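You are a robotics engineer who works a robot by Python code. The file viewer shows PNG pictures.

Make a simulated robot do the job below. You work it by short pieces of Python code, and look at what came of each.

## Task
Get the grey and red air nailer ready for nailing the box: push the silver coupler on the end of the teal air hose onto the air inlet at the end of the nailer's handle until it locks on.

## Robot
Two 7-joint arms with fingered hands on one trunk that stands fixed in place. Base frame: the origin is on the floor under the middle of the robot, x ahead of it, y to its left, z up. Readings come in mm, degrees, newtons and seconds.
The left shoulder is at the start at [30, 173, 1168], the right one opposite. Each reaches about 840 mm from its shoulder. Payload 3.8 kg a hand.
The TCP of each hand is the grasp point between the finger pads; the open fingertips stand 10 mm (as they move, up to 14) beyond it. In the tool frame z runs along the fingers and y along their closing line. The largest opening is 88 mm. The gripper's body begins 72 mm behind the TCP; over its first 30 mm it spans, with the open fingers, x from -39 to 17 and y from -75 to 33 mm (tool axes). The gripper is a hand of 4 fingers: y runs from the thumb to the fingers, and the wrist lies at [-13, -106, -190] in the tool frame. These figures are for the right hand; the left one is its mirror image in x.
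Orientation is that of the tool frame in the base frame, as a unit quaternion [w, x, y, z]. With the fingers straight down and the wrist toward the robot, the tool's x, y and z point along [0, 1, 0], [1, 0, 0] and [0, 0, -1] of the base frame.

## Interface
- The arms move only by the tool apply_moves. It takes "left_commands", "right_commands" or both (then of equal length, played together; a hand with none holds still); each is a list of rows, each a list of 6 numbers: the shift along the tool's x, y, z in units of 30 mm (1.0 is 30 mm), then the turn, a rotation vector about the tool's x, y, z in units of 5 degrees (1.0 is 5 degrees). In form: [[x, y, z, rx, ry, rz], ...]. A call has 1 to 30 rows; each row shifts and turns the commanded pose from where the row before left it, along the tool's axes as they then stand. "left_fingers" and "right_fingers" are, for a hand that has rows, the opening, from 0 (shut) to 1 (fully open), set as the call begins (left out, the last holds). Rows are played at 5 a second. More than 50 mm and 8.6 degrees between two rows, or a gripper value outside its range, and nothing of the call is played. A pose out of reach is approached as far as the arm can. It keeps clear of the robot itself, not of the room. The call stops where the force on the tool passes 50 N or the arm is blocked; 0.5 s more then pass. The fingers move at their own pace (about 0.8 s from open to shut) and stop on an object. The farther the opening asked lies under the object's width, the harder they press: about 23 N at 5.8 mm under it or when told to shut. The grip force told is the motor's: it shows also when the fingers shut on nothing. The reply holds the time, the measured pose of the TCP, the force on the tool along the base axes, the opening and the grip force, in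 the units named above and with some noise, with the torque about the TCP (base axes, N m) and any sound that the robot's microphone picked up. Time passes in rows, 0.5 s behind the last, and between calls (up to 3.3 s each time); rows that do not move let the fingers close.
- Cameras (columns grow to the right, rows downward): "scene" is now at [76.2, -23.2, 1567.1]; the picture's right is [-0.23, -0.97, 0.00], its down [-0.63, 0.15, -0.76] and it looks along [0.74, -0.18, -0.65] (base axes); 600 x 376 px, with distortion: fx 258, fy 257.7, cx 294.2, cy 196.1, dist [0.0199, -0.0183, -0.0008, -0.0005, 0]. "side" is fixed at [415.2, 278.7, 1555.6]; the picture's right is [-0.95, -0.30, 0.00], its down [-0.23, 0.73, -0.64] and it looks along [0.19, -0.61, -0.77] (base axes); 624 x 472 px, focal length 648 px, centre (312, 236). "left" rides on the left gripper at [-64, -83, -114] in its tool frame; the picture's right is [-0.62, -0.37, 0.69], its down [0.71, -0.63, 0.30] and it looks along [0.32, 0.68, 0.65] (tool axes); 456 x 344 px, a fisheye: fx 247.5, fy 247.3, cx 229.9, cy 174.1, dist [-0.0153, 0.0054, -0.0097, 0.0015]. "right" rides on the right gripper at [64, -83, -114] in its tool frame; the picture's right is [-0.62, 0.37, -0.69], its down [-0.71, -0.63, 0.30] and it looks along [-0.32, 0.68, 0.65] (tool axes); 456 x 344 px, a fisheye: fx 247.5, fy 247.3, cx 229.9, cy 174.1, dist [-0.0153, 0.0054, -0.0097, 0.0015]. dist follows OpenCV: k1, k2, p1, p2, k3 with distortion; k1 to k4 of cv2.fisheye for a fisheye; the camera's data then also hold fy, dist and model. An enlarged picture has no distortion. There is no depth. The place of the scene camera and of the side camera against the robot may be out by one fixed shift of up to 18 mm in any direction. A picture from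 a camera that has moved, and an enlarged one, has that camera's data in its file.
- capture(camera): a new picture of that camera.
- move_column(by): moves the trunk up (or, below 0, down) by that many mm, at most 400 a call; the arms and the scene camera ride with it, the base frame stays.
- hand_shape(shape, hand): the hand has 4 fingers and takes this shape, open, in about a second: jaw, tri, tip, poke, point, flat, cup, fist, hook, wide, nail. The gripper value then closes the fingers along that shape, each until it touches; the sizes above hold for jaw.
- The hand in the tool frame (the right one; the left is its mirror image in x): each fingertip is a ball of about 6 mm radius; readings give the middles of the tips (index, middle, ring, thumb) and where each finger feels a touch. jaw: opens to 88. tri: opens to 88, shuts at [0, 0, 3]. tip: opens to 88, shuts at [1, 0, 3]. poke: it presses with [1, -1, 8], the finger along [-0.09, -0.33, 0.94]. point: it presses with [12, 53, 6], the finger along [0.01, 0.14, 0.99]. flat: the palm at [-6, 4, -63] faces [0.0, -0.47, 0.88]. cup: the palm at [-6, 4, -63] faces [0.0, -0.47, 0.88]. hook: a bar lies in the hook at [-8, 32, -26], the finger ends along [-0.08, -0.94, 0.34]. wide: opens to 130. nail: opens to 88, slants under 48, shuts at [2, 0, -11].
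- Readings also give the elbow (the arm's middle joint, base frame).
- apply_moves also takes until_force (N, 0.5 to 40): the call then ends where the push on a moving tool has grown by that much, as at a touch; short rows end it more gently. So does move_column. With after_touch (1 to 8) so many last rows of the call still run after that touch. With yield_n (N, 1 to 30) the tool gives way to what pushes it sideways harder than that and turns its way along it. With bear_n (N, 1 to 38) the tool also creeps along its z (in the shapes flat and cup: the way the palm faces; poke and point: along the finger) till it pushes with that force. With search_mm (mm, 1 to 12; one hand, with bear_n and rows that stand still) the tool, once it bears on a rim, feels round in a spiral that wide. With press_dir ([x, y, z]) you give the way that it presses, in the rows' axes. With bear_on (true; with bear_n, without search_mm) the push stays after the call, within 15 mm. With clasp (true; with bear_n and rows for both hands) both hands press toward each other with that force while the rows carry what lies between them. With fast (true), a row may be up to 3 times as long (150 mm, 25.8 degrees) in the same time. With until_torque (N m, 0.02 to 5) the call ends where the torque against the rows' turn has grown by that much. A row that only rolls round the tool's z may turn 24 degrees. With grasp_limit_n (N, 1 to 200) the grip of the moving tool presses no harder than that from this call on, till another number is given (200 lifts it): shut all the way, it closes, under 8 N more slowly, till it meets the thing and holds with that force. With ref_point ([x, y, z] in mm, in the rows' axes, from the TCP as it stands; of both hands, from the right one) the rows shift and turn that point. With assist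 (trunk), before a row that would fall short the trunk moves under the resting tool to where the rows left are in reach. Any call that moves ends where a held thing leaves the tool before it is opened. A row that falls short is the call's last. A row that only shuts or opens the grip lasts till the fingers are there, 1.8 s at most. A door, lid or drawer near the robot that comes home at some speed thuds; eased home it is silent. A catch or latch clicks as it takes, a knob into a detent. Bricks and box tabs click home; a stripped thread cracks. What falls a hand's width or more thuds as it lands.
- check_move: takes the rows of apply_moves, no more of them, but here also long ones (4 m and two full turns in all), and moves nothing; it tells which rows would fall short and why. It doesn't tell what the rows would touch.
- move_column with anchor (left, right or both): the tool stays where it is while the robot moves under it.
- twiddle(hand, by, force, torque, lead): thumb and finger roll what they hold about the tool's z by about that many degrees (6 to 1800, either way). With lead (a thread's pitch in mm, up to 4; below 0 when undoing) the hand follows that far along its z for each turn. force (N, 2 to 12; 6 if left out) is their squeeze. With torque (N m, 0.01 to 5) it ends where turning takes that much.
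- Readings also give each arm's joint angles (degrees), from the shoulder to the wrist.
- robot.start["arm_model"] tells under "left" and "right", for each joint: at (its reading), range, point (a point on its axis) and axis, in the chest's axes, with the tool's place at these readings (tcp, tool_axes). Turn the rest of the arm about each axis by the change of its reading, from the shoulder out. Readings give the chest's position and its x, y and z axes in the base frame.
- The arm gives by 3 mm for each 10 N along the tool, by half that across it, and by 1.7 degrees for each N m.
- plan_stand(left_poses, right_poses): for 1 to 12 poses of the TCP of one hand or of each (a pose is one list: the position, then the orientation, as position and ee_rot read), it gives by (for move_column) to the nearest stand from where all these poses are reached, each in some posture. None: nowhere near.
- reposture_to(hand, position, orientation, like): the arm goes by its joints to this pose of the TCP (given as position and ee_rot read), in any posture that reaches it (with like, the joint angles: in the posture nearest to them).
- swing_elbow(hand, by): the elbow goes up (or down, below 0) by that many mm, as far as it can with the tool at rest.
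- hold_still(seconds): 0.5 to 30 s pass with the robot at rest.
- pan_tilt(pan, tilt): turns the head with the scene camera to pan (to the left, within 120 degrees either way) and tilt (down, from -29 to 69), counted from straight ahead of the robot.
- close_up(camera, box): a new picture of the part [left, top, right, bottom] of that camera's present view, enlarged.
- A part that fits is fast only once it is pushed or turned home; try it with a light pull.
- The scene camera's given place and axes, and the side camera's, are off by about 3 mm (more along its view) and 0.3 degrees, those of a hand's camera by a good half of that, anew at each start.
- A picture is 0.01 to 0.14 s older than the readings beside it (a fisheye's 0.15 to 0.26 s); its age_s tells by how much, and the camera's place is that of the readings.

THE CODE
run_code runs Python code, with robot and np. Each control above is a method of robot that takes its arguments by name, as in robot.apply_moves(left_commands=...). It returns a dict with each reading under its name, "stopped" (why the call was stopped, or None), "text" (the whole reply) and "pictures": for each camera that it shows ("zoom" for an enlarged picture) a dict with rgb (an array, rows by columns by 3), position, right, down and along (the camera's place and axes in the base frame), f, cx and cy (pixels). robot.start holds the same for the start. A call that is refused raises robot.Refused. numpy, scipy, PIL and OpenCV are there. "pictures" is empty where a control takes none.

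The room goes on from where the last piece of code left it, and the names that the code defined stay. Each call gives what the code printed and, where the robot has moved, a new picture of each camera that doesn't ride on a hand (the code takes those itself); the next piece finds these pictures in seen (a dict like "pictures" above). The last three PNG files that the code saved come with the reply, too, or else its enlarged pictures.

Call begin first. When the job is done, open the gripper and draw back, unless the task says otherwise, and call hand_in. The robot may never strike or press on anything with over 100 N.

Request:
begin()

```text
The code runs in /workdir/runs/start0.
time: 0.0
left_position: [499.1, 113.4, 1060.8]
left_ee_rot: [0.0, 0.707, 0.707, 0.0]
left_wrist_force: [0.0, 0.0, 0.5]
left_torque: [0.0, 0.01, 0.0]
left_gripper_width: 87.7
left_gripper_force: 0.1
left_shape: jaw
left_fingertips: [[-5.0, 48.8, 1.6], [9.5, 50.0, 3.1], [22.9, 49.7, -0.8], [-0.3, -49.0, 0.9]]
left_joint angles: [-20.9, 24.6, -11.3, 119.5, -85.4, 18.6, 84.6]
left_elbow: [189.9, 219.3, 1448.4]
right_position: [444.8, -398.1, 1052.8]
right_ee_rot: [0.0, 0.707, 0.707, 0.001]
right_wrist_force: [-0.4, -0.4, 0.5]
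right_torque: [-0.02, 0.03, -0.02]
right_gripper_width: 87.4
right_gripper_force: 0.1
right_shape: jaw
right_fingertips: [[4.5, 49.3, 1.9], [-8.9, 50.1, 3.3], [-23.9, 49.8, 0.3], [-0.9, -49.9, 1.2]]
right_joint angles: [37.1, 13.4, 5.1, 114.2, 20.1, 12.1, -57.4]
right_elbow: [121.2, -338.3, 1435.0]
trunk travel left (down, up): [-175.0, 415.0]
chest position: [-1.0, 0.0, 1168.4]
chest axes: [[1.0, 0.0, -0.0002], [0.0, 1.0, 0.0001], [0.0002, -0.0001, 1.0]]
head pan, tilt: [-13.5, 40.3]
at 0 s; pictures: scene, side
```

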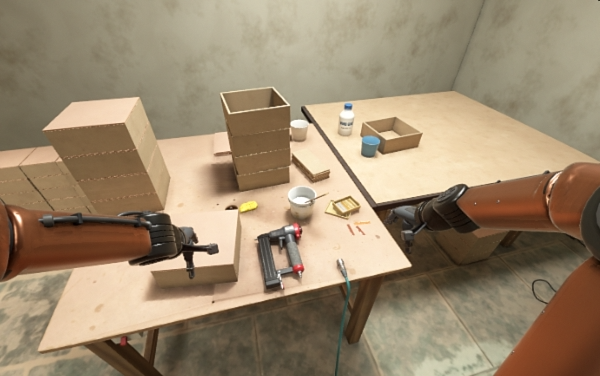

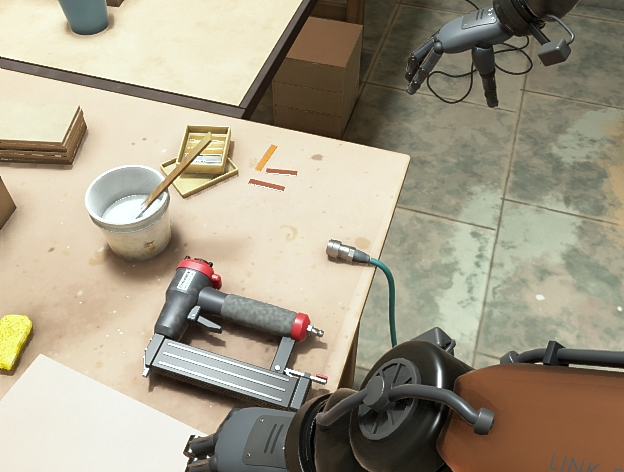

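```python
print(robot.start.keys())
for k,v in robot.start['pictures'].items():
    print(k,{a:b for a,b in v.items() if a!='rgb'})
print(robot.start['arm_model'])
r=robot.close_up(camera='side',box=[130,220,410,430])
r2=robot.close_up(camera='scene',box=[240,200,380,320])
print(r['text'])
print({a:b for a,b in r['pictures']['zoom'].items() if a!='rgb'}, r['pictures']['zoom']['rgb'].shape)
```

```text
dict_keys(['stopped', 'text', 'time', 'left_position', 'left_ee_rot', 'left_wrist_force', 'left_torque', 'left_gripper_width', 'left_gripper_force', 'left_shape', 'left_fingertips', 'left_joint angles', 'left_elbow', 'right_position', 'right_ee_rot', 'right_wrist_force', 'right_torque', 'right_gripper_width', 'right_gripper_force', 'right_shape', 'right_fingertips', 'right_joint angles', 'right_elbow', 'trunk travel left (down, up)', 'chest position', 'chest axes', 'head pan, tilt', 'pictures', 'arm_model'])
scene {'position': array([  76.2,  -23.2, 1567.1]), 'right': array([-0.2338, -0.9723,  0.    ]), 'down': array([-0.6286,  0.1511, -0.7629]), 'along': array([ 0.7418, -0.1783, -0.6465]), 'f': 258.0, 'cx': 294.2, 'cy': 196.1, 'fy': 257.7, 'dist': array([ 0.0199, -0.0183, -0.0008, -0.0005,  0.    ]), 'model': 'radial', 'age_s': 0.045}
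right {'position': array([ 362.6, -334.2, 1168.2]), 'right': array([ 0.3682, -0.6194,  0.6934]), 'down': array([-0.6294, -0.7149, -0.3045]), 'along': array([ 0.6843, -0.3244, -0.6532]), 'f': 247.5, 'cx': 229.9, 'cy': 174.1, 'fy': 247.3, 'dist': array([-0.0153,  0.0054, -0.0097,  0.0015]), 'model': 'fisheye', 'age_s': 0.228}
left {'position': array([ 415.9,   50. , 1174.4]), 'right': array([-0.3689, -0.619 , -0.6934]), 'down': array([-0.6298,  0.7151, -0.3033]), 'along': array([ 0.6836,  0.3248, -0.6536]), 'f': 247.5, 'cx': 229.9, 'cy': 174.1, 'fy': 247.3, 'dist': array([-0.0153,  0.0054, -0.0097,  0.0015]), 'model': 'fisheye', 'age_s': 0.206}
side {'position': array([ 415.2,  278.7, 1555.6]), 'right': array([-0.9529, -0.3032,  0.    ]), 'down': array([-0.2336,  0.7342, -0.6374]), 'along': array([ 0.1933, -0.6074, -0.7705]), 'f': 648.4, 'cx': 312.0, 'cy': 236.0, 'age_s': 0.024}
{'left': {'at': [-20.9, 24.65, -11.3, 119.46, -85.45, 18.57, 84.63], 'range': [[-129.0, 129.0], [-84.0, 118.0], [-147.0, 147.0], [2.0, 147.0], [-164.0, 164.0], [-115.0, 115.0], [-172.0, 172.0]], 'point': [[29.8, 119.3, -148.3], [29.7, 173.5, 0.3], [67.4, 190.2, 87.8], [187.3, 219.5, 280.0], [271.7, 190.0, 231.7], [392.0, 125.8, 82.2], [434.1, 125.8, 26.3]], 'axis': [[-0.0002, 0.343, 0.9394], [0.3567, 0.8776, -0.3203], [-0.3894, -0.172, -0.9049], [0.1835, 0.9482, -0.2592], [-0.5944, 0.3171, 0.739], [0.795, 0.0937, 0.5993], [-0.602, 0.0, 0.7985]], 'slides': [False, False, False, False, False, False, False], 'tcp': [497.9, 113.2, -107.6], 'tool_axes': [[-0.0001, 1.0, -0.0001], [1.0, 0.0001, 0.0002], [0.0002, -0.0001, -1.0]]}, 'right': {'at': [37.08, 13.37, 5.15, 114.23, 20.07, 12.09, -57.4], 'range': [[-129.0, 129.0], [-84.0, 118.0], [-147.0, 147.0], [2.0, 147.0], [-164.0, 164.0], [-115.0, 115.0], [-172.0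, 172.0]], 'point': [[29.8, -119.1, -148.3], [29.7, -173.4, 0.3], [47.5, -218.3, 84.1], [118.5, -337.4, 265.6], [201.1, -375.1, 220.1], [338.5, -410.8, 75.8], [380.7, -410.8, 19.9]], 'axis': [[0.0002, 0.3428, -0.9394], [0.6029, 0.7494, 0.2737], [0.1843, -0.4645, 0.8662], [0.5308, 0.7888, 0.3101], [0.6788, -0.1765, -0.7128], [0.6727, 0.5387, 0.5072], [0.602, -0.0001, -0.7985]], 'slides': [False, False, False, False, False, False, False], 'tcp': [444.5, -398.3, -114.0], 'tool_axes': [[0.0, 1.0, -0.0001], [1.0, 0.0, 0.0003], [0.0003, -0.0001, -1.0]]}}
2.23 times; it has an f, cx and cy of its own
{'position': array([ 415.2,  278.7, 1555.6]), 'right': array([-0.9529, -0.3032,  0.    ]), 'down': array([-0.2336,  0.7342, -0.6374]), 'along': array([ 0.1933, -0.6074, -0.7705]), 'f': 1445.0, 'cx': 405.6, 'cy': 37.7, 'age_s': 0.024} (472, 624, 3)
at 0 s; pictures: 002_zoom.png, 003_zoom.png
```

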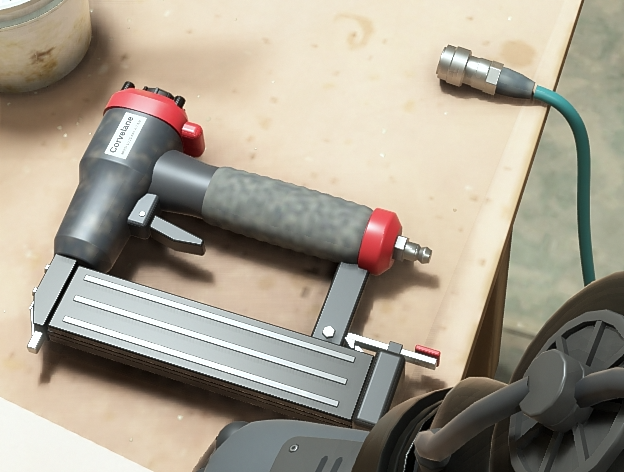

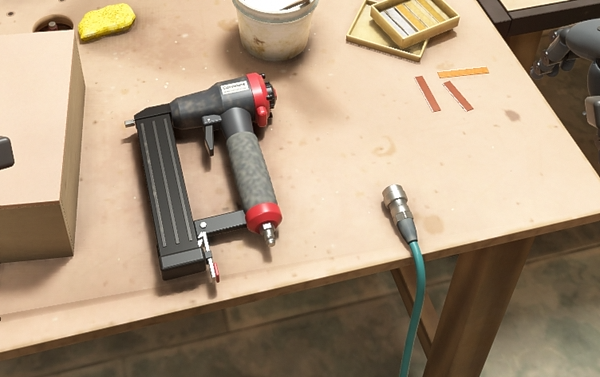

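```python
import cv2, json
from PIL import Image, ImageDraw
from scipy.spatial.transform import Rotation as Rot
np.set_printoptions(precision=2,suppress=True,linewidth=150)
def ray(p,u,v):
    m=p.get('model')
    K=np.array([[p['f'],0,p['cx']],[0,p.get('fy',p['f']),p['cy']],[0,0,1.]])
    pt=np.array([[[u,v]]],float)
    if m=='fisheye': x,y=cv2.fisheye.undistortPoints(pt,K,np.array(p['dist'],float))[0,0]
    elif m=='radial': x,y=cv2.undistortPoints(pt,K,np.array(p['dist'],float))[0,0]
    else: x,y=(u-p['cx'])/p['f'],(v-p['cy'])/p['f']
    d=x*np.array(p['right'])+y*np.array(p['down'])+np.array(p['along'])
    return np.array(p['position'],float),d/np.linalg.norm(d)
def proj(p,X):
    X=np.atleast_2d(np.array(X,float))-p['position']
    c=np.stack([X@p['right'],X@p['down'],X@p['along']],1)
    K=np.array([[p['f'],0,p['cx']],[0,p.get('fy',p['f']),p['cy']],[0,0,1.]])
    m=p.get('model')
    if m=='fisheye': o=cv2.fisheye.projectPoints(c[:,None,:],np.zeros(3),np.zeros(3),K,np.array(p['dist'],float))[0]
    elif m=='radial': o=cv2.projectPoints(c,np.zeros(3),np.zeros(3),K,np.array(p['dist'],float))[0]
    else: o=cv2.projectPoints(c,np.zeros(3),np.zeros(3),K,np.zeros(5))[0]
    return o.reshape(-1,2)
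def tri(*rays):
    A=np.zeros((3,3));b=np.zeros(3)
    for o,d in rays:
        M=np.eye(3)-np.outer(d,d);A+=M;b+=M@o
    X=np.linalg.solve(A,b)
    return X,np.array([np.linalg.norm(np.cross(X-o,d)) for o,d in rays])
def onz(r,z):
    o,d=r;return o+d*(z-o[2])/d[2]
def save(p,name,s=1):
    im=Image.fromarray(p['rgb'] if isinstance(p,dict) else p)
    if s!=1: im=im.resize((int(im.width*s),int(im.height*s)),Image.LANCZOS)
    im.save(name)
def zoom(cam,box):
    return robot.close_up(camera=cam,box=[int(b) for b in box])['pictures']['zoom']
zA=zoom('side',[270,295,374,374])
zB=zoom('side',[305,215,409,294])
zC=zoom('scene',[265,245,365,308])
save(zA,'a.png',1.5);save(zB,'b.png',1.5);save(zC,'c.png',1.5)
```

```text
at 0 s; pictures: a.png, b.png, c.png
```

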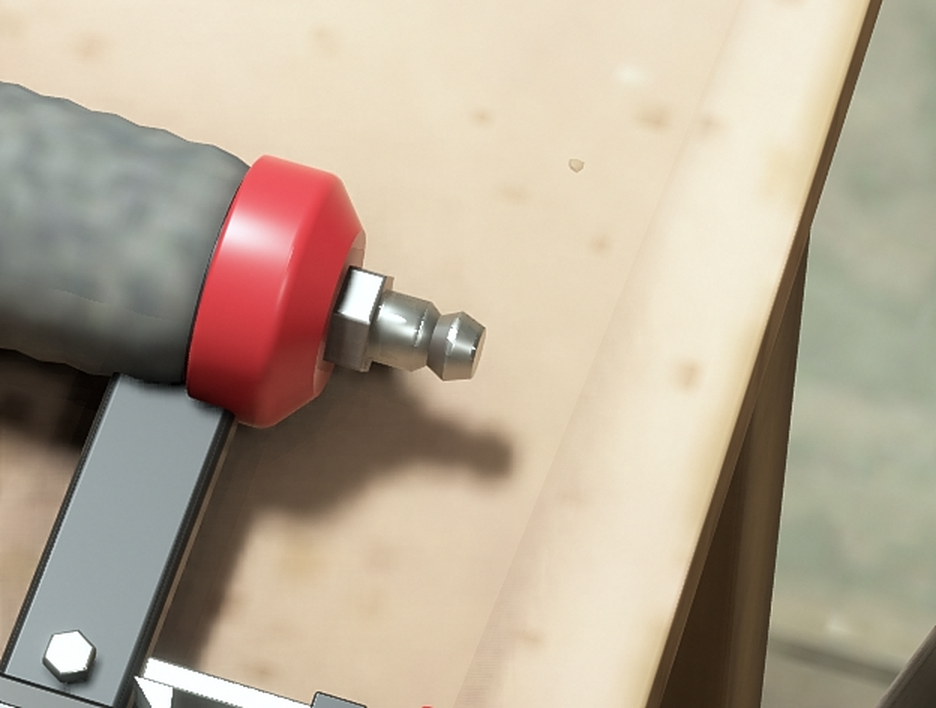

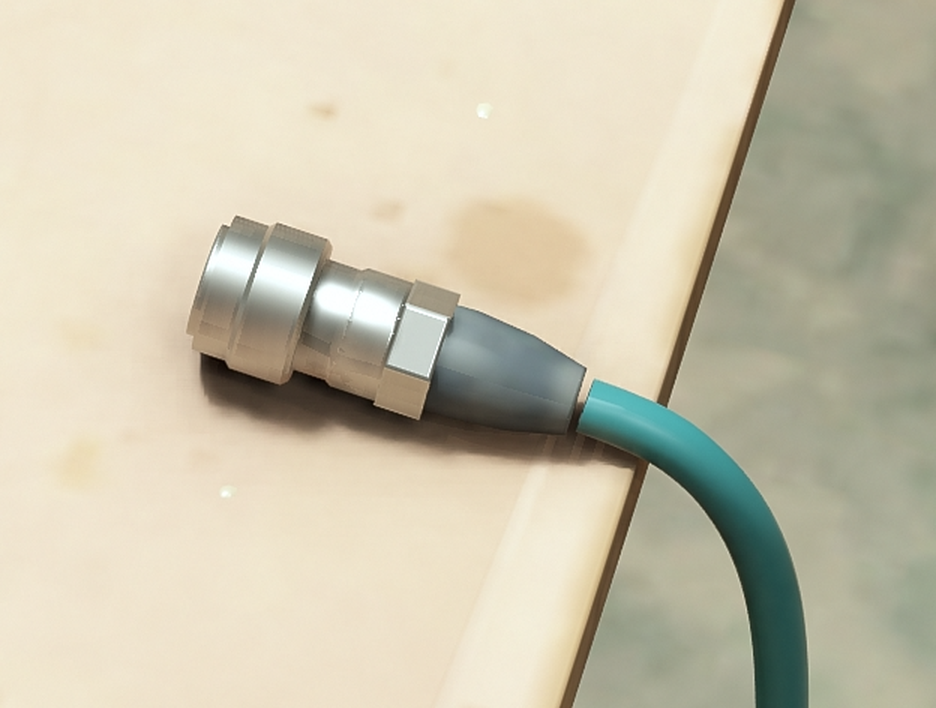

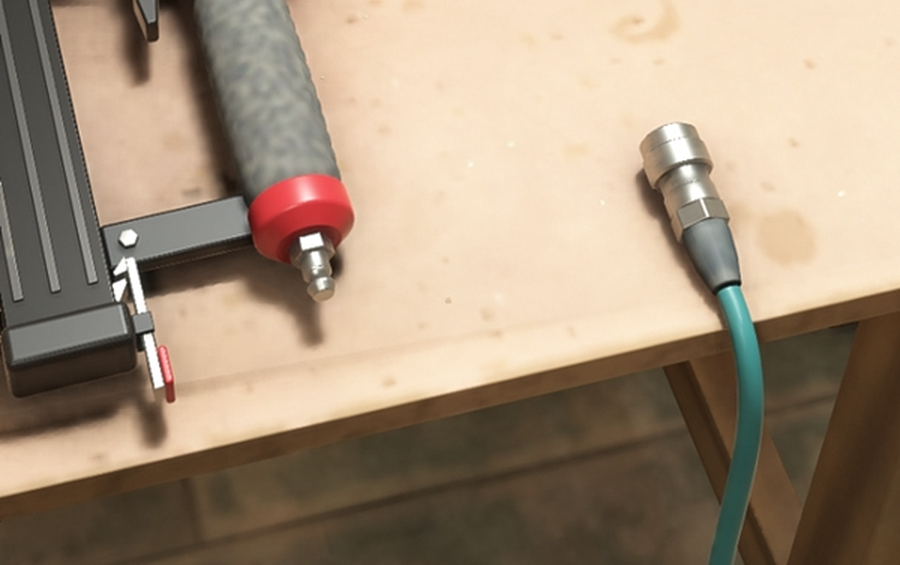

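```python
def R15(p,u,v): return ray(p,(u+.5)/1.5-.5,(v+.5)/1.5-.5)
print('tip',tri(R15(zA,481,349),R15(zC,322,293)))
print('bolt',tri(R15(zA,69,655),R15(zC,128,238)))
print('speck',tri(R15(zA,576,165),R15(zC,448,300)))
print('white1',tri(R15(zB,484,110),R15(zC,841,194)))
print('white2',tri(R15(zB,227,492),R15(zC,603,203)))
print('hose start',tri(R15(zB,582,403),R15(zC,728,287)))
print('coupler front',tri(R15(zB,208,281),R15(zC,668,143)))
print('hexc',tri(R15(zA,358,320),R15(zC,314,246)))
sp=robot.start['pictures']
L=robot.capture(camera='left')['pictures']['left'];Rr=robot.capture(camera='right')['pictures']['right']
save(L,'a.png',2);save(Rr,'b.png',2);save(sp['scene'],'c.png',2)
```

```text
tip (array([ 537.69, -156.29,  804.61]), array([0.16, 0.16]))
bolt (array([579.76, -91.23, 801.53]), array([0.04, 0.04]))
speck (array([ 537.02, -205.96,  782.11]), array([0.36, 0.36]))
white1 (array([ 545.28, -370.7 ,  782.47]), array([0.72, 0.72]))
white2 (array([ 564.43, -278.27,  781.12]), array([0.51, 0.51]))
hose start (array([ 512.28, -308.22,  789.8 ]), array([1.19, 1.19]))
coupler front (array([ 577.02, -309.15,  794.53]), array([0.2, 0.2]))
hexc (array([ 557.93, -157.85,  802.54]), array([1.41, 1.41]))
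at 0 s; pictures: a.png, b.png, c.png
```

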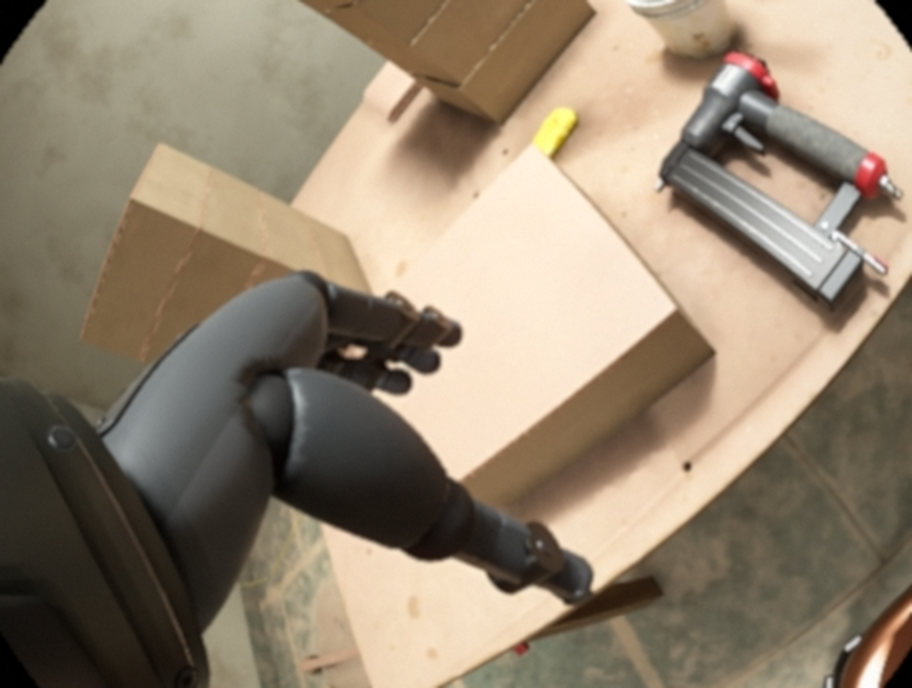

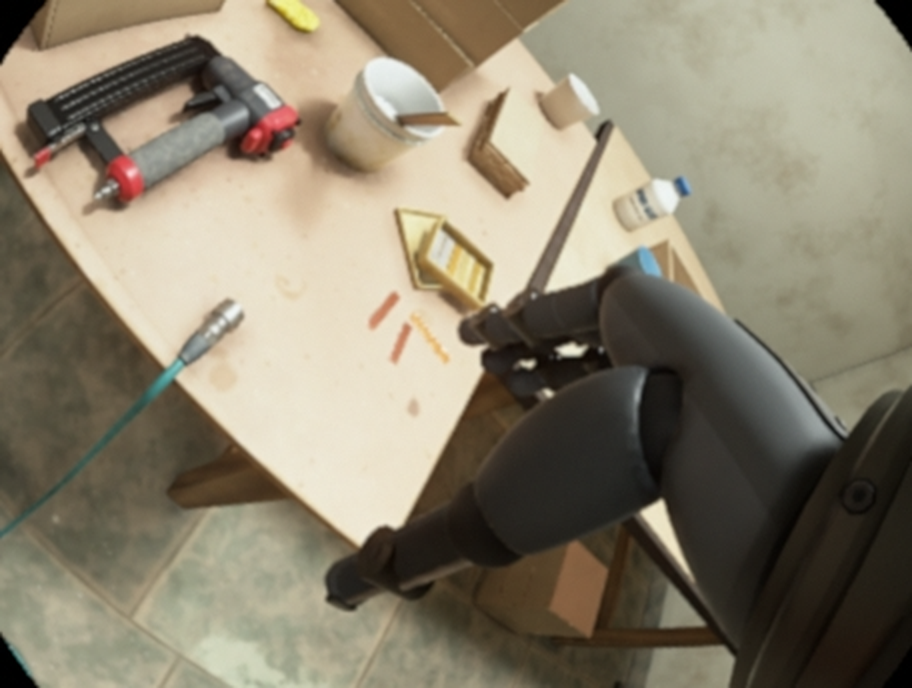

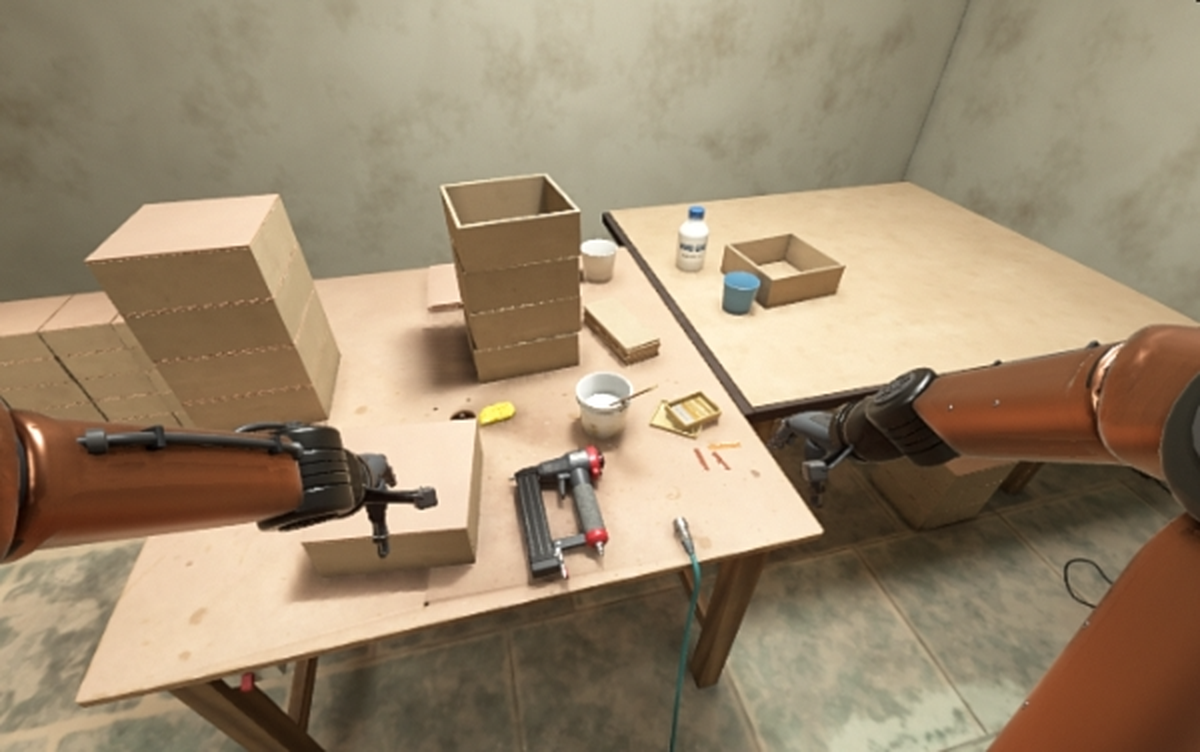

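```python
zL=zoom('left',[370,60,456,150]); zR=zoom('right',[5,40,135,200])
save(zL,'a.png',2);save(zR,'b.png',2)
zD=zoom('side',[130,240,350,420]); save(zD,'c.png',1.5)
print(zL['rgb'].shape,zR['rgb'].shape)
```

```text
(456, 456, 3) (456, 456, 3)
at 0 s; pictures: a.png, b.png, c.png
```

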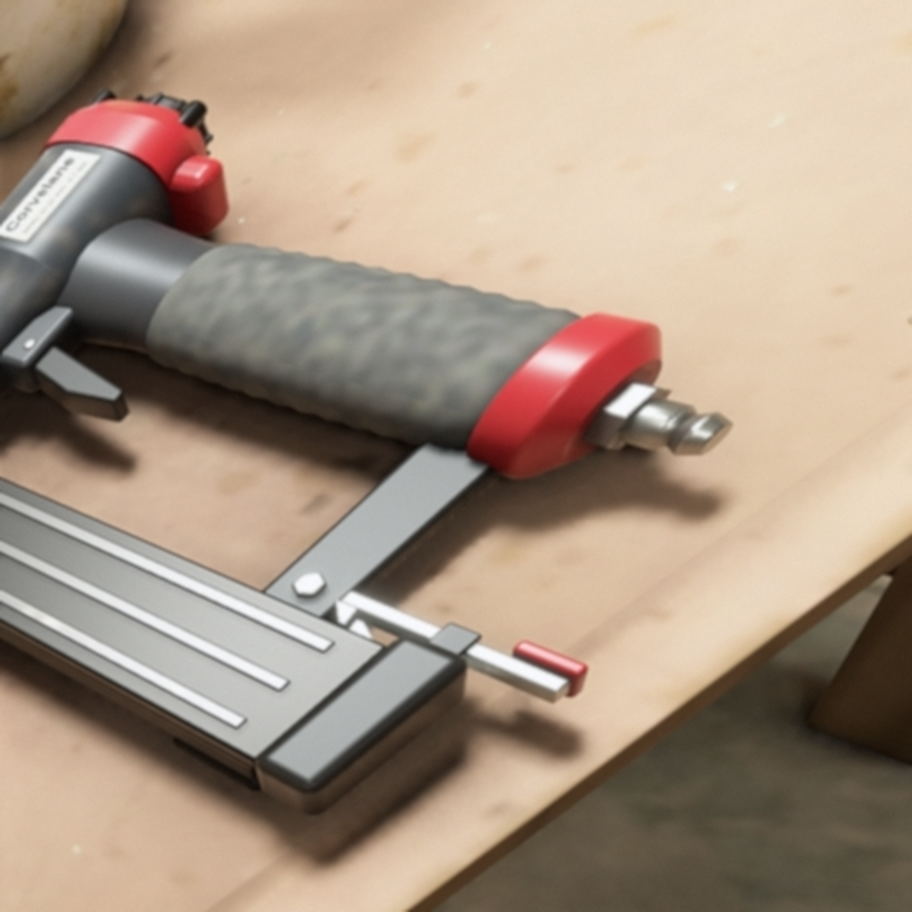

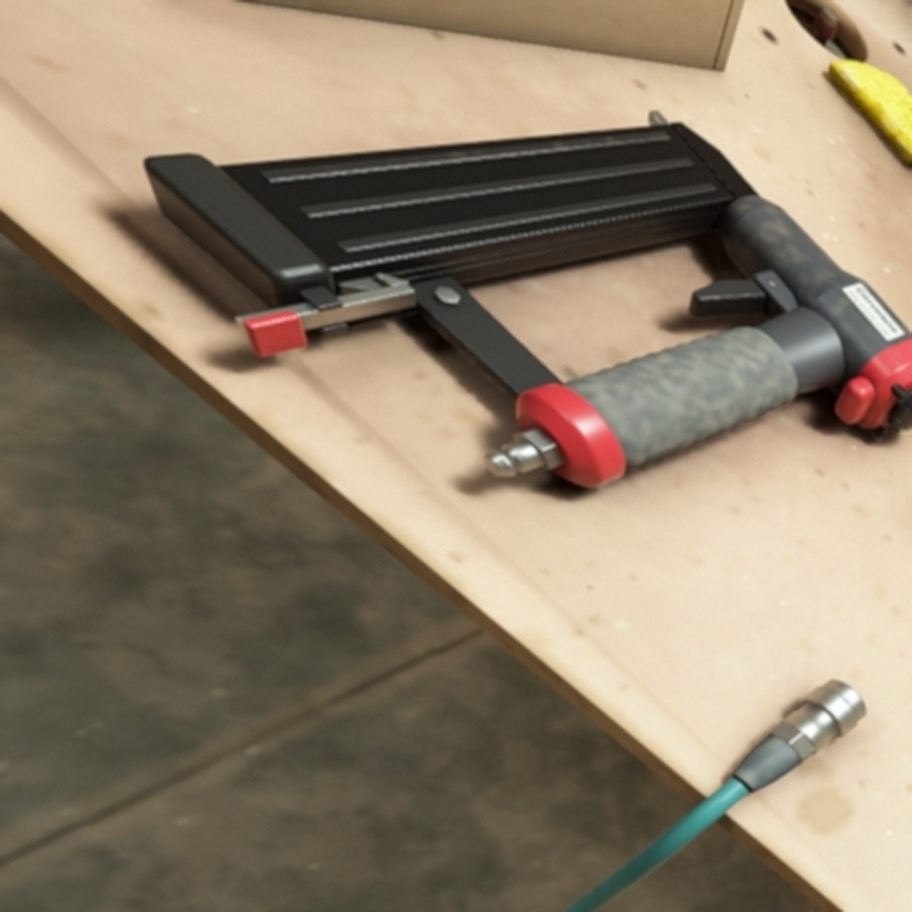

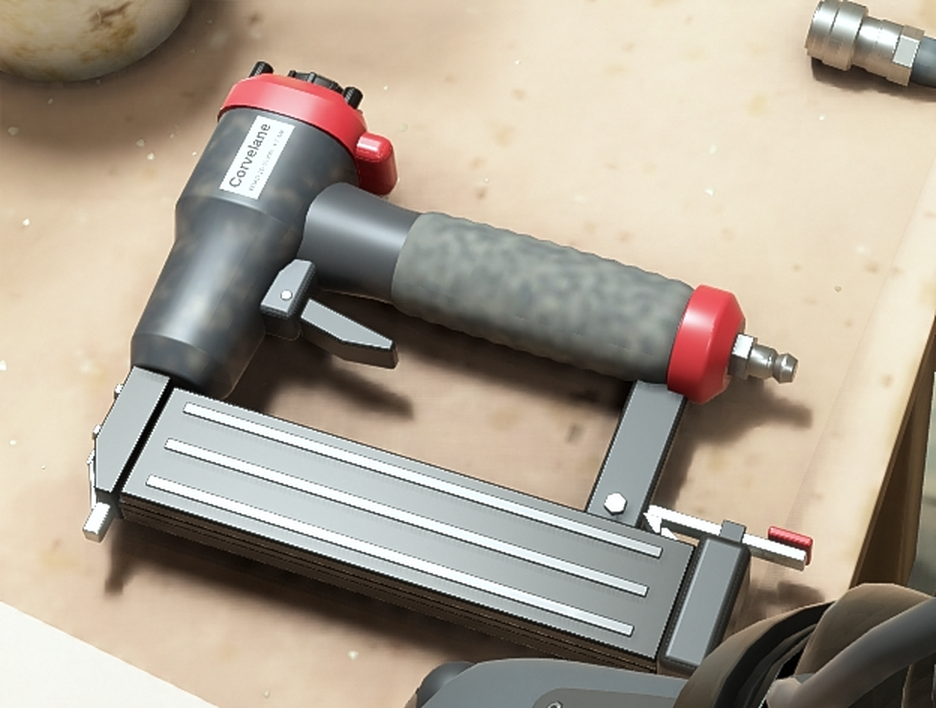

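```python
def R2(p,u,v): return ray(p,(u+.5)/2-.5,(v+.5)/2-.5)
print('bolt',tri(R2(zL,309,584),R2(zR,448,293)))
print('tip',tri(R2(zL,718,436),R2(zR,496,465)))
print('trigger pin',tri(R2(zL,29,344),R2(zR,772,283)))
zE=zoom('scene',[245,215,335,300]); save(zE,'a.png',1.5)
```

```text
bolt (array([579.8 , -99.25, 803.66]), array([0.32, 0.32]))
tip (array([ 538.84, -165.79,  803.14]), array([0.26, 0.26]))
trigger pin (array([ 711.93, -133.11,  817.07]), array([0.55, 0.55]))
at 0 s; pictures: a.png
```

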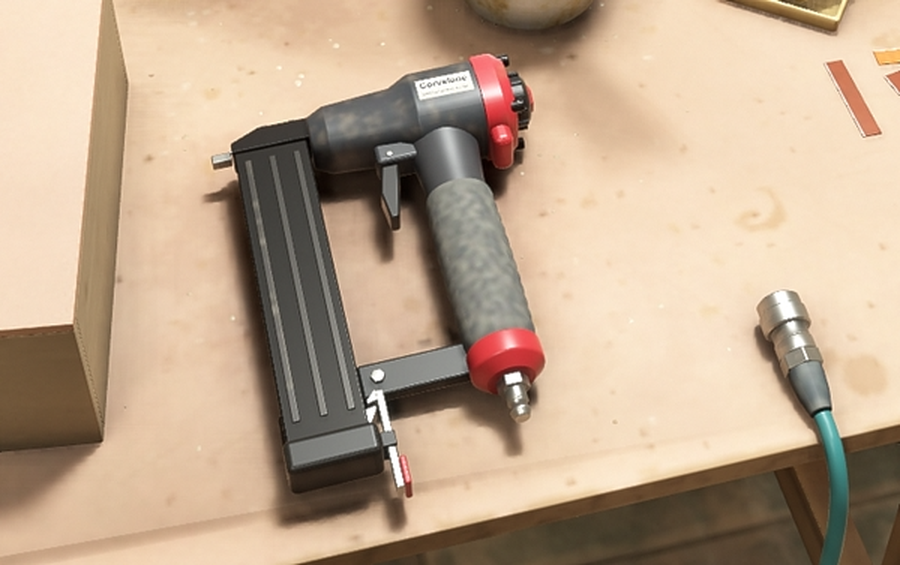

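```python
OFF=np.array([0.5,-8.7,0.3])
for a,b in [((185,407),(297,150)),((661,552),(351,408)),((166,443),(272,154)),((646,591),(324,414)),((148,481),(246,158)),((632,631),(297,420)),((286,295),(389,153)),((393,352),(396,222))]:
    X,e=tri(R15(zD,*a),R15(zE,*b));print(X+OFF,e)
def plane(r1,r2):
    n=np.cross(r1[1],r2[1]);return r1[0],n/np.linalg.norm(n)
p1=plane(R15(zD,415,259),R15(zD,794,369));p2=plane(R15(zE,459.5,198.5),R15(zE,521,413))
p3=plane(R2(zR,770,362),R2(zR,496,465));p4=plane(R2(zL,195,300),R2(zL,718,436))
for a,b in [(p1,p2),(p1,p3),(p3,p4),(p2,p3),(p2,p4)]:
    d=np.cross(a[1],b[1]);d/=np.linalg.norm(d)*np.sign(d[0]);print(d*100)
# coupler profile
for n,uv in dict(front=(208,281),sl0=(218,284),sl1=(308,310),hex0=(396,343),hex1=(442,356),boot=(578,402),top=(280,225),bot=(240,372)).items():
    print(n,onz(R15(zB,*uv),794)+OFF)
for n,uv in dict(tip=(481,349),ridge=(459,345),groove=(438,340),hexb=(378,325),hexa=(340,314),cap0=(220,275)).items():
    print(n,onz(R15(zA,*uv),803.5)+OFF)
# table edge
for uv in [(780,0),(660,400),(565,700)]: print('edge',onz(R15(zB,*uv),782)+OFF)
for uv in [(870,0),(655,700)]: print('edge',onz(R15(zA,*uv),782)+OFF)
def q(R): x=Rot.from_matrix(R).as_quat();return [x[3],x[0],x[1],x[2]]
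def Rq(w): return Rot.from_quat([w[1],w[2],w[3],w[0]]).as_matrix()
def rx(a):return Rot.from_euler('x',a,degrees=True).as_matrix()
def ry(a):return Rot.from_euler('y',a,degrees=True).as_matrix()
def rz(a):return Rot.from_euler('z',a,degrees=True).as_matrix()
RR0=np.array([[-1,0,0],[0,1,0],[0,0,-1.]]).T
RL0=np.array([[1,0,0],[0,-1,0],[0,0,-1.]]).T
for t in [10,15,20,25,30]:
    RL=ry(-t)@RL0
    print(t,RL[:,2],robot.plan_stand(left_poses=[[630,-167,800]+q(RL),[630,-167,880]+q(RL)])['text'])
for t in [0,10,20]:
    RRr=ry(-t)@RR0
    print(t,robot.plan_stand(right_poses=[[542,-317,792]+q(RRr),[490,-166,803]+q(RRr),[530,-166,803]+q(RRr)])['text'])
```

```text
[723.72 -81.91 819.32] [0.12 0.12]
[558.2  -82.78 812.64] [0.24 0.24]
[723.59 -67.65 819.84] [0.19 0.19]
[558.6  -69.14 811.56] [0.14 0.14]
[722.5  -52.79 821.43] [0.41 0.41]
[558.6  -55.44 810.96] [0.09 0.09]
[ 710.3  -132.36  818.37] [0. 0.]
[ 670.27 -128.1   807.52] [0.26 0.26]
[99.96 -0.05  2.73]
[99.93  0.53  3.73]
[99.92  0.37  4.09]
[99.9   0.24  4.38]
[99.93  0.11  3.65]
front [ 577.76 -318.46  794.3 ]
sl0 [ 575.98 -318.35  794.3 ]
sl1 [ 560.04 -317.58  794.3 ]
hex0 [ 544.14 -315.29  794.3 ]
hex1 [ 536.12 -314.97  794.3 ]
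boot [ 512.18 -312.48  794.3 ]
top [ 569.65 -333.78  794.3 ]
bot [ 567.14 -301.57  794.3 ]
tip [ 538.27 -165.48  803.8 ]
ridge [ 541.6  -165.15  803.8 ]
groove [ 544.84 -165.02  803.8 ]
hexb [ 554.18 -164.77  803.8 ]
hexa [ 560.19 -164.86  803.8 ]
cap0 [ 579.52 -165.86  803.8 ]
edge [ 501.97 -419.73  782.3 ]
edge [ 500.7  -326.24  782.3 ]
edge [ 500.61 -262.39  782.3 ]
edge [ 501.13 -258.76  782.3 ]
edge [ 499.97 -128.74  782.3 ]
10 [ 0.17  0.   -0.98] by: None
15 [ 0.26  0.   -0.97] by: None
20 [ 0.34  0.   -0.94] by: None
25 [ 0.42  0.   -0.91] by: -100.0
30 [ 0.5   0.   -0.87] by: -100.0
0 by: -100.0
10 by: -100.0
20 by: -100.0
at 0 s; pictures: scene, side
```

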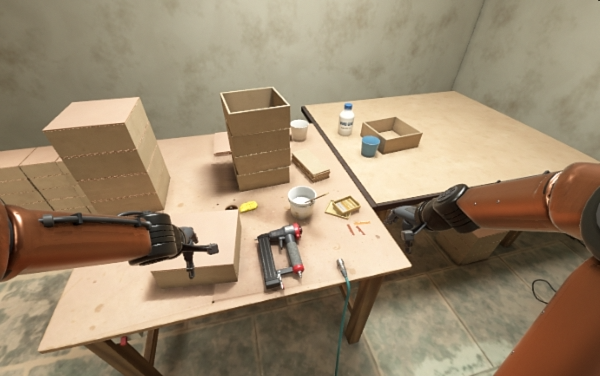

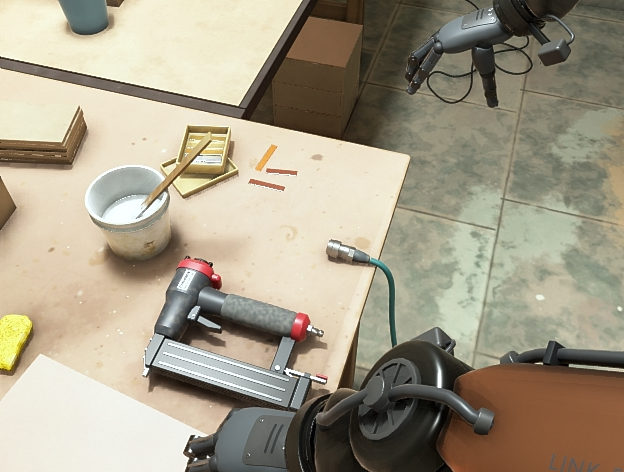

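```python
S={'last':robot.start}
def pose(h,r=None):
    r=r or S['last'];return np.array(r[h+'_position'],float),Rq(r[h+'_ee_rot'])
def rows_between(p0,R0,p1,R1,step=25,astep=6,n=None):
    rv=Rot.from_matrix(R0.T@R1).as_rotvec()
    if n is None: n=int(max(1,np.ceil(np.linalg.norm(p1-p0)/step),np.ceil(np.degrees(np.linalg.norm(rv))/astep)))
    out=[];R=R0.copy()
    for i in range(n):
        d=R.T@(p1-p0)/n
        out.append([float(x) for x in list(d/30)+list(np.degrees(rv)/n/5)])
        R=R@Rot.from_rotvec(rv/n).as_matrix()
    return out
def show(r,hs=('left','right')):
    print('t',r.get('time'),'stopped:',r['stopped'])
    for h in hs:
        print(h,'p',r[h+'_position'],'F',r[h+'_wrist_force'],'T',r[h+'_torque'],'w',r[h+'_gripper_width'],'g',r[h+'_gripper_force'])
    std=('time','left_position','left_ee_rot','left_wrist_force','left_torque','left_gripper_width','left_gripper_force','left_shape','left_fingertips','left_joint','left_elbow','right_position','right_ee_rot','right_wrist_force','right_torque','right_gripper_width','right_gripper_force','right_shape','right_fingertips','right_joint','right_elbow','trunk travel','chest','head pan')
    for l in r['text'].split('\n'):
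        if not l.startswith(std): print('   >',l)
def upd(r):
    if 'left_position' in r: S['last']=r
    return r
def go(h,p,R=None,step=25,astep=6,fingers=None,n=None,tail=0,quiet=False,**kw):
    p0,R0=pose(h);R=R0 if R is None else R
    rows=rows_between(p0,R0,np.array(p,float),R,step,astep,n)+[[0]*6]*tail
    a={h+'_commands':rows}
    if fingers is not None:a[h+'_fingers']=fingers
    r=upd(robot.apply_moves(**a,**kw))
    if not quiet: show(r,(h,))
    return r
def chk(h,pl):
    p0,R0=pose(h);rows=[]
    for p,R in pl:
        rows+=rows_between(p0,R0,np.array(p,float),R,45,8);p0,R0=np.array(p,float),R
    return robot.check_move(**{h+'_commands':rows})['text']
for t in [15,20,25]:
  for ro in [0,8,15]:
    RL=ry(-t)@rx(-ro)@RL0
    print(t,ro,RL[:,2],robot.plan_stand(left_poses=[[625,-166,800]+q(RL),[610,-160,860]+q(RL)])['text'])
AM=robot.start['arm_model']
def fk(h,ang,chest):
    m=AM[h];Rt=np.eye(3);tt=np.zeros(3);pts=[]
    for i in range(7):
        a=np.array(m['axis'][i]);p=np.array(m['point'][i])
        pts.append(Rt@p+tt+chest)
        Ri=Rot.from_rotvec(a*np.radians(ang[i]-m['at'][i])).as_matrix()
        tt=tt+Rt@(p-Ri@p);Rt=Rt@Ri
    return Rt@np.array(m['tcp'])+tt+chest,Rt@np.array(m['tool_axes']).T,np.array(pts)
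from scipy.optimize import least_squares
def ik(h,p,R,chest,q0=None,w=0.02):
    m=AM[h];q0=np.array(m['at'] if q0 is None else q0,float);lo,hi=np.array(m['range']).T
    def f(a):
        P,RR,_=fk(h,a,chest);return np.r_[P-p,200*Rot.from_matrix(RR.T@R).as_rotvec(),w*(a-q0)]
    s=least_squares(f,np.clip(q0,lo+1,hi-1),bounds=(lo,hi));return s.x,np.linalg.norm(s.fun[:6]),fk(h,s.x,chest)[2][3]
for t in [20,25,30]:
  for ro in [0,10]:
    print(t,ro,ik('left',np.array([625,-166,800.]),ry(-t)@rx(-ro)@RL0,np.array([-1,0,1030.])))
for t in [0,10,20]:
    print(t,ik('right',np.array([520,-166,803.]),ry(-t)@RR0,np.array([-1,0,1030.])),ik('right',np.array([545,-316,793.]),ry(-t)@RR0,np.array([-1,0,1030.])))
```

```text
15 0 [ 0.26  0.   -0.97] by: None
15 8 [ 0.26 -0.14 -0.96] by: None
15 15 [ 0.25 -0.26 -0.93] by: None
20 0 [ 0.34  0.   -0.94] by: None
20 8 [ 0.34 -0.14 -0.93] by: None
20 15 [ 0.33 -0.26 -0.91] by: None
25 0 [ 0.42  0.   -0.91] by: -100.0
25 8 [ 0.42 -0.14 -0.9 ] by: -100.0
25 15 [ 0.41 -0.26 -0.88] by: -100.0
20 0 (array([ -29.88,   80.43,  -23.4 ,   49.28, -126.07,  -38.46,   70.83]), np.float64(0.04638223117732182), array([ 316.06,   41.1 , 1101.53]))
20 10 (array([ -22.78,   79.3 ,  -14.05,   50.95, -120.59,  -39.84,   57.47]), np.float64(0.03927361718567242), array([ 330.01,   72.42, 1094.96]))
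25 0 (array([ -29.64,   77.17,  -18.91,   56.76, -123.84,  -29.99,   61.63]), np.float64(0.033852819496179624), array([ 314.09,   46.81, 1117.96]))
25 10 (array([ -21.42,   76.53,   -9.05,   57.47, -118.36,  -32.75,   47.26]), np.float64(0.0277713006030288), array([ 330.21,   82.19, 1107.38]))
30 0 (array([ -27.77,   74.51,  -12.73,   62.85, -120.78,  -21.38,   50.73]), np.float64(0.0231295387176961), array([ 315.41,   58.13, 1128.61]))
30 10 (array([ -18.79,   74.51,   -2.79,   62.89, -115.24,  -25.7 ,   35.55]), np.float64(0.0187195841138549), array([ 332.34,   96.07, 1113.92]))
0 (array([  24.04,   52.63,   19.56,   82.02,    1.51,   50.47, -102.39]), np.float64(0.017730847310016406), array([ 286.05, -326.95, 1154.28])) (array([  31.3 ,   61.15,   14.03,   53.24,    3.36,   73.32, -114.82]), np.float64(0.04105363951486803), array([ 288.62, -355.36, 1097.42]))
10 (array([  29.64,   49.21,   24.92,   91.92,    0.05,   37.65, -108.27]), np.float64(0.01375484544897427), array([ 266.52, -348.12, 1164.78])) (array([  37.15,   55.32,   19.78,   66.92,    3.36,   59.61, -122.09]), np.float64(0.026438634915344466), array([ 262.39, -378.98, 1121.34]))
20 (array([  37.28,   48.15,   32.44,  100.54,   -3.86,   25.35, -112.95]), np.float64(0.014315535270658942), array([ 247.17, -373.21, 1162.63])) (array([  44.53,   52.3 ,   27.09,   77.42,    3.36,   47.72, -130.12]), np.float64(0.020427766018492333), array([ 235.64, -402.3 , 1130.01]))
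at 0 s; pictures: scene, side
```

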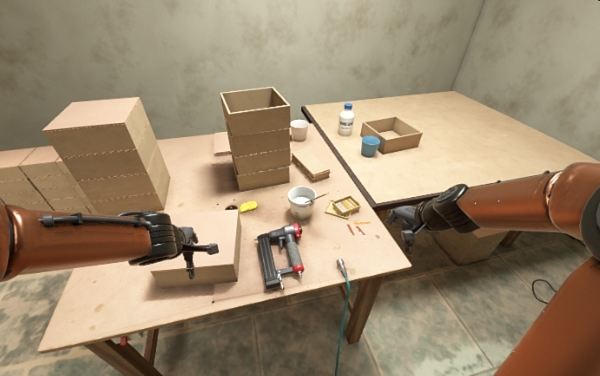

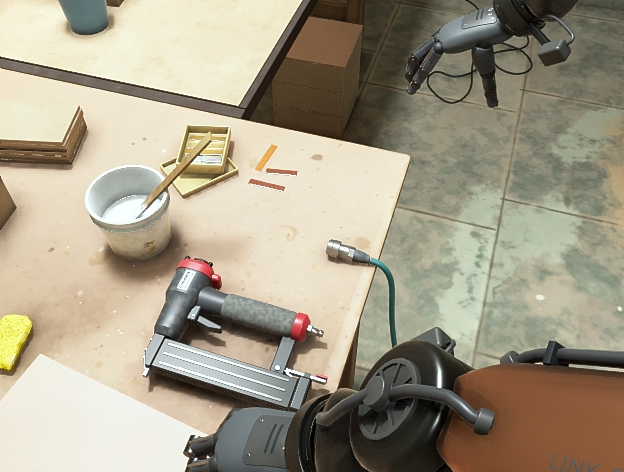

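```python
Lc=dict(sp['scene']);Lc['position']=sp['scene']['position']+OFF
print('box corner',tri(R2(Lc,470,527),R2(L,672,305)), tri(R2(Lc,478,420),R2(L,535,148)))
r=upd(robot.move_column(by=-110));show(r);print(r['chest position'])
yawc=np.degrees(np.arctan2(-318.46+312.48,577.76-512.18));print(yawc)
RG=rz(yawc)@ry(-10)@RR0
print(chk('right',[([525,-316,900],RG),([544,-315.5,794],RG)]))
```

```text
box corner (array([616.24,  40.48, 845.74]), array([0.26, 0.26])) (array([852.17,   7.77, 865.86]), array([0.57, 0.57]))
t 1.9 stopped: None
left p [497.6, 113.8, 951.0] F [-0.5, -0.3, 0.5] T [0.04, 0.01, 0.02] w 87.7 g 0.1
right p [445.2, -398.1, 944.0] F [1.0, 0.3, -0.5] T [0.01, -0.02, 0.03] w 87.6 g 0.1
[1.4, -0.8, 1057.5]
-5.210183356169959
every row is in reach
right fingertips at the last pose, as now bent (base frame): [[543.0, -267.0, 791.0], [557.0, -267.0, 792.0], [571.0, -268.0, 797.0], [539.0, -366.0, 793.0]]
at 2 s; pictures: scene, side
```

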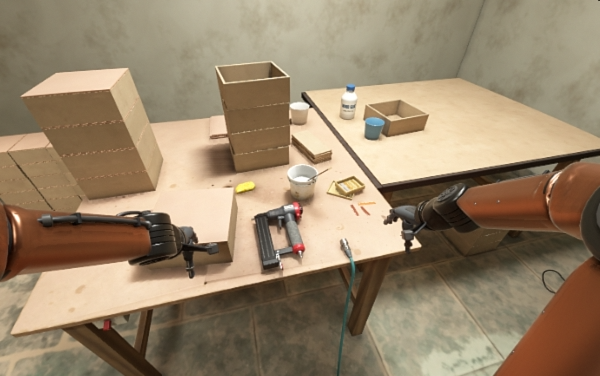

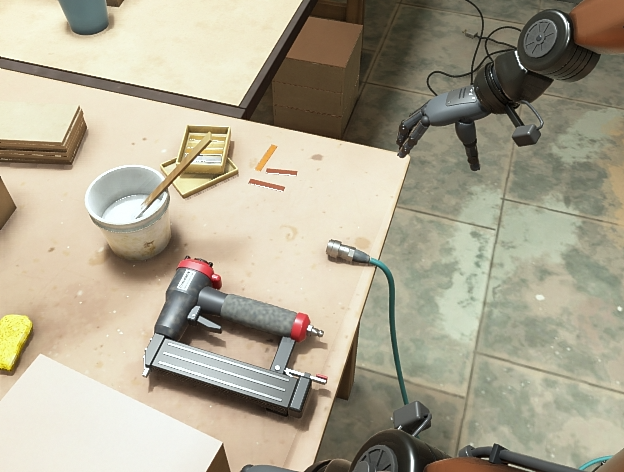

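```python
r=go('right',[530,-315,880],RG,step=20,astep=5,fingers=0.6)
print(r['right_joint angles'],r['right_elbow'],r['right_fingertips'],r['chest position'])
def cap(c): return robot.capture(camera=c)['pictures'][c]
def zoomat(cam,X,half,base=None):
    p=base or cap(cam)
    X=np.array(X,float)-(OFF if cam in('side','scene') else 0)
    u,v=proj(p,X)[0];H,W=p['rgb'].shape[:2]
    hw=half;hh=half*H/W if cam in('side','scene') else half
    u=np.clip(u,hw,W-hw);v=np.clip(v,hh,H-hh)
    z=zoom(cam,[round(u-hw),round(v-hh),round(u+hw),round(v+hh)])
    z=dict(z)
    if cam in('side','scene'): z['position']=z['position']+OFF
    return z
Rr=cap('right');save(Rr,'a.png',2)
z1=zoomat('right',[545,-316,794],50,Rr);save(z1,'b.png',2)
```

```text
t 6.0 stopped: None
right p [528.0, -315.9, 878.6] F [0.1, -0.2, 0.0] T [-0.01, 0.01, 0.03] w 54.1 g 0.0
   > right joints allow a turn about the tool's z of: [360.0, -100.0]
[42.1, 45.9, 27.5, 76.8, -0.1, 56.8, -113.1] [229.5, -392.4, 1195.9] [[4.3, 32.3, 4.6], [-9.2, 33.7, 2.8], [-23.9, 33.3, -1.2], [-0.1, -33.0, 2.5]] [1.4, -0.8, 1057.4]
at 6 s; pictures: scene, side, a.png, b.png
```

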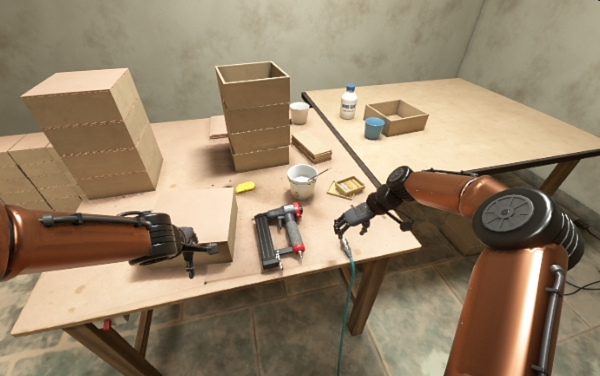

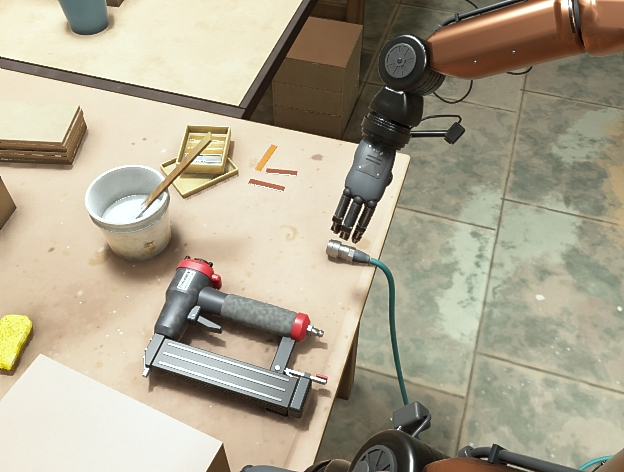

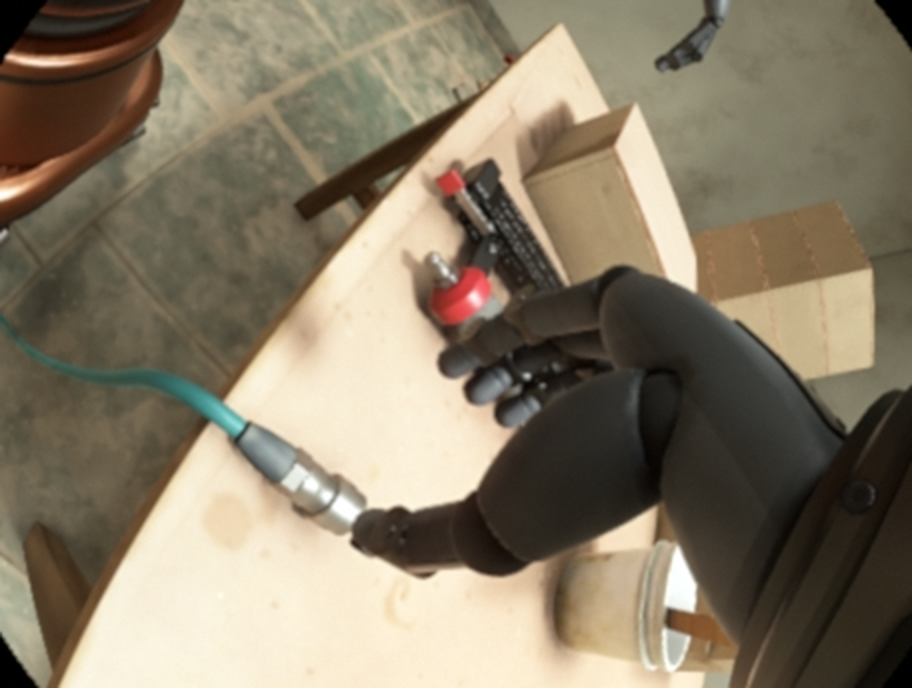

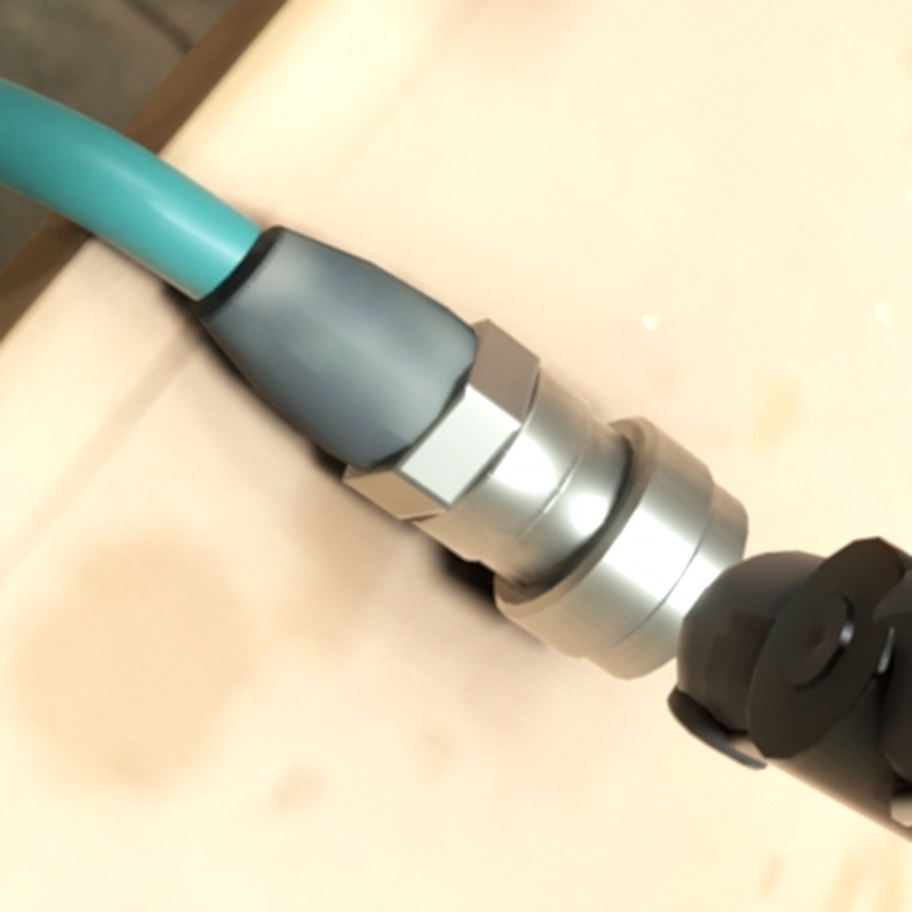

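```python
CP=[(0,10.3),(2,12),(9,12.5),(18,12.5),(25,9.8),(34,9.8),(42,9.3),(66,5.8)]
def circ(c,d,r,n=48):
    d=d/np.linalg.norm(d);a=np.cross(d,[0,0,1.]);a/=np.linalg.norm(a);b=np.cross(d,a)
    t=np.linspace(0,2*np.pi,n+1)[:,None];return c+r*(np.cos(t)*a+np.sin(t)*b)
def overlay(p,items,name,s=2,pts=()):
    im=Image.fromarray(p['rgb']);im=im.resize((int(im.width*s),int(im.height*s)),Image.LANCZOS);dr=ImageDraw.Draw(im)
    for P0,d,prof,col in items:
        d=np.array(d,float);d/=np.linalg.norm(d)
        for ss,rr in prof:
            uv=(proj(p,circ(P0+ss*d,d,rr))+.5)*s-.5;dr.line([tuple(x) for x in uv],fill=col,width=1)
        uv=(proj(p,[P0+(prof[0][0]-10)*d,P0+(prof[-1][0]+5)*d])+.5)*s-.5;dr.line([tuple(x) for x in uv],fill=col,width=1)
    for X in pts:
        u,v=(proj(p,X)[0]+.5)*s-.5;dr.ellipse([u-3,v-3,u+3,v+3],outline=(255,255,0))
    im.save(name)
z2=zoomat('side',[545,-316,794],40);z3=zoomat('scene',[545,-316,794],25)
zBo=dict(zB);zBo['position']=zB['position']+OFF
print(tri(R2(z1,238,272),R15(zBo,578,402)))
print('white2',tri(R2(z1,651,321),R15(zBo,227,492)))
C0=np.array([577.8,-318.5,794.5]);Cd=np.array([512.2,-312.5,791])-C0
it=[(C0,Cd,CP,(255,0,0))]
overlay(z1,it,'a.png');overlay(z2,it,'b.png',1.5);overlay(z3,it,'c.png',1.5)
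```

```text
(array([ 513.24, -320.31,  783.92]), array([0.27, 0.27]))
white2 (array([ 565.23, -288.91,  777.99]), array([0.01, 0.01]))
at 6 s; pictures: a.png, b.png, c.png
```

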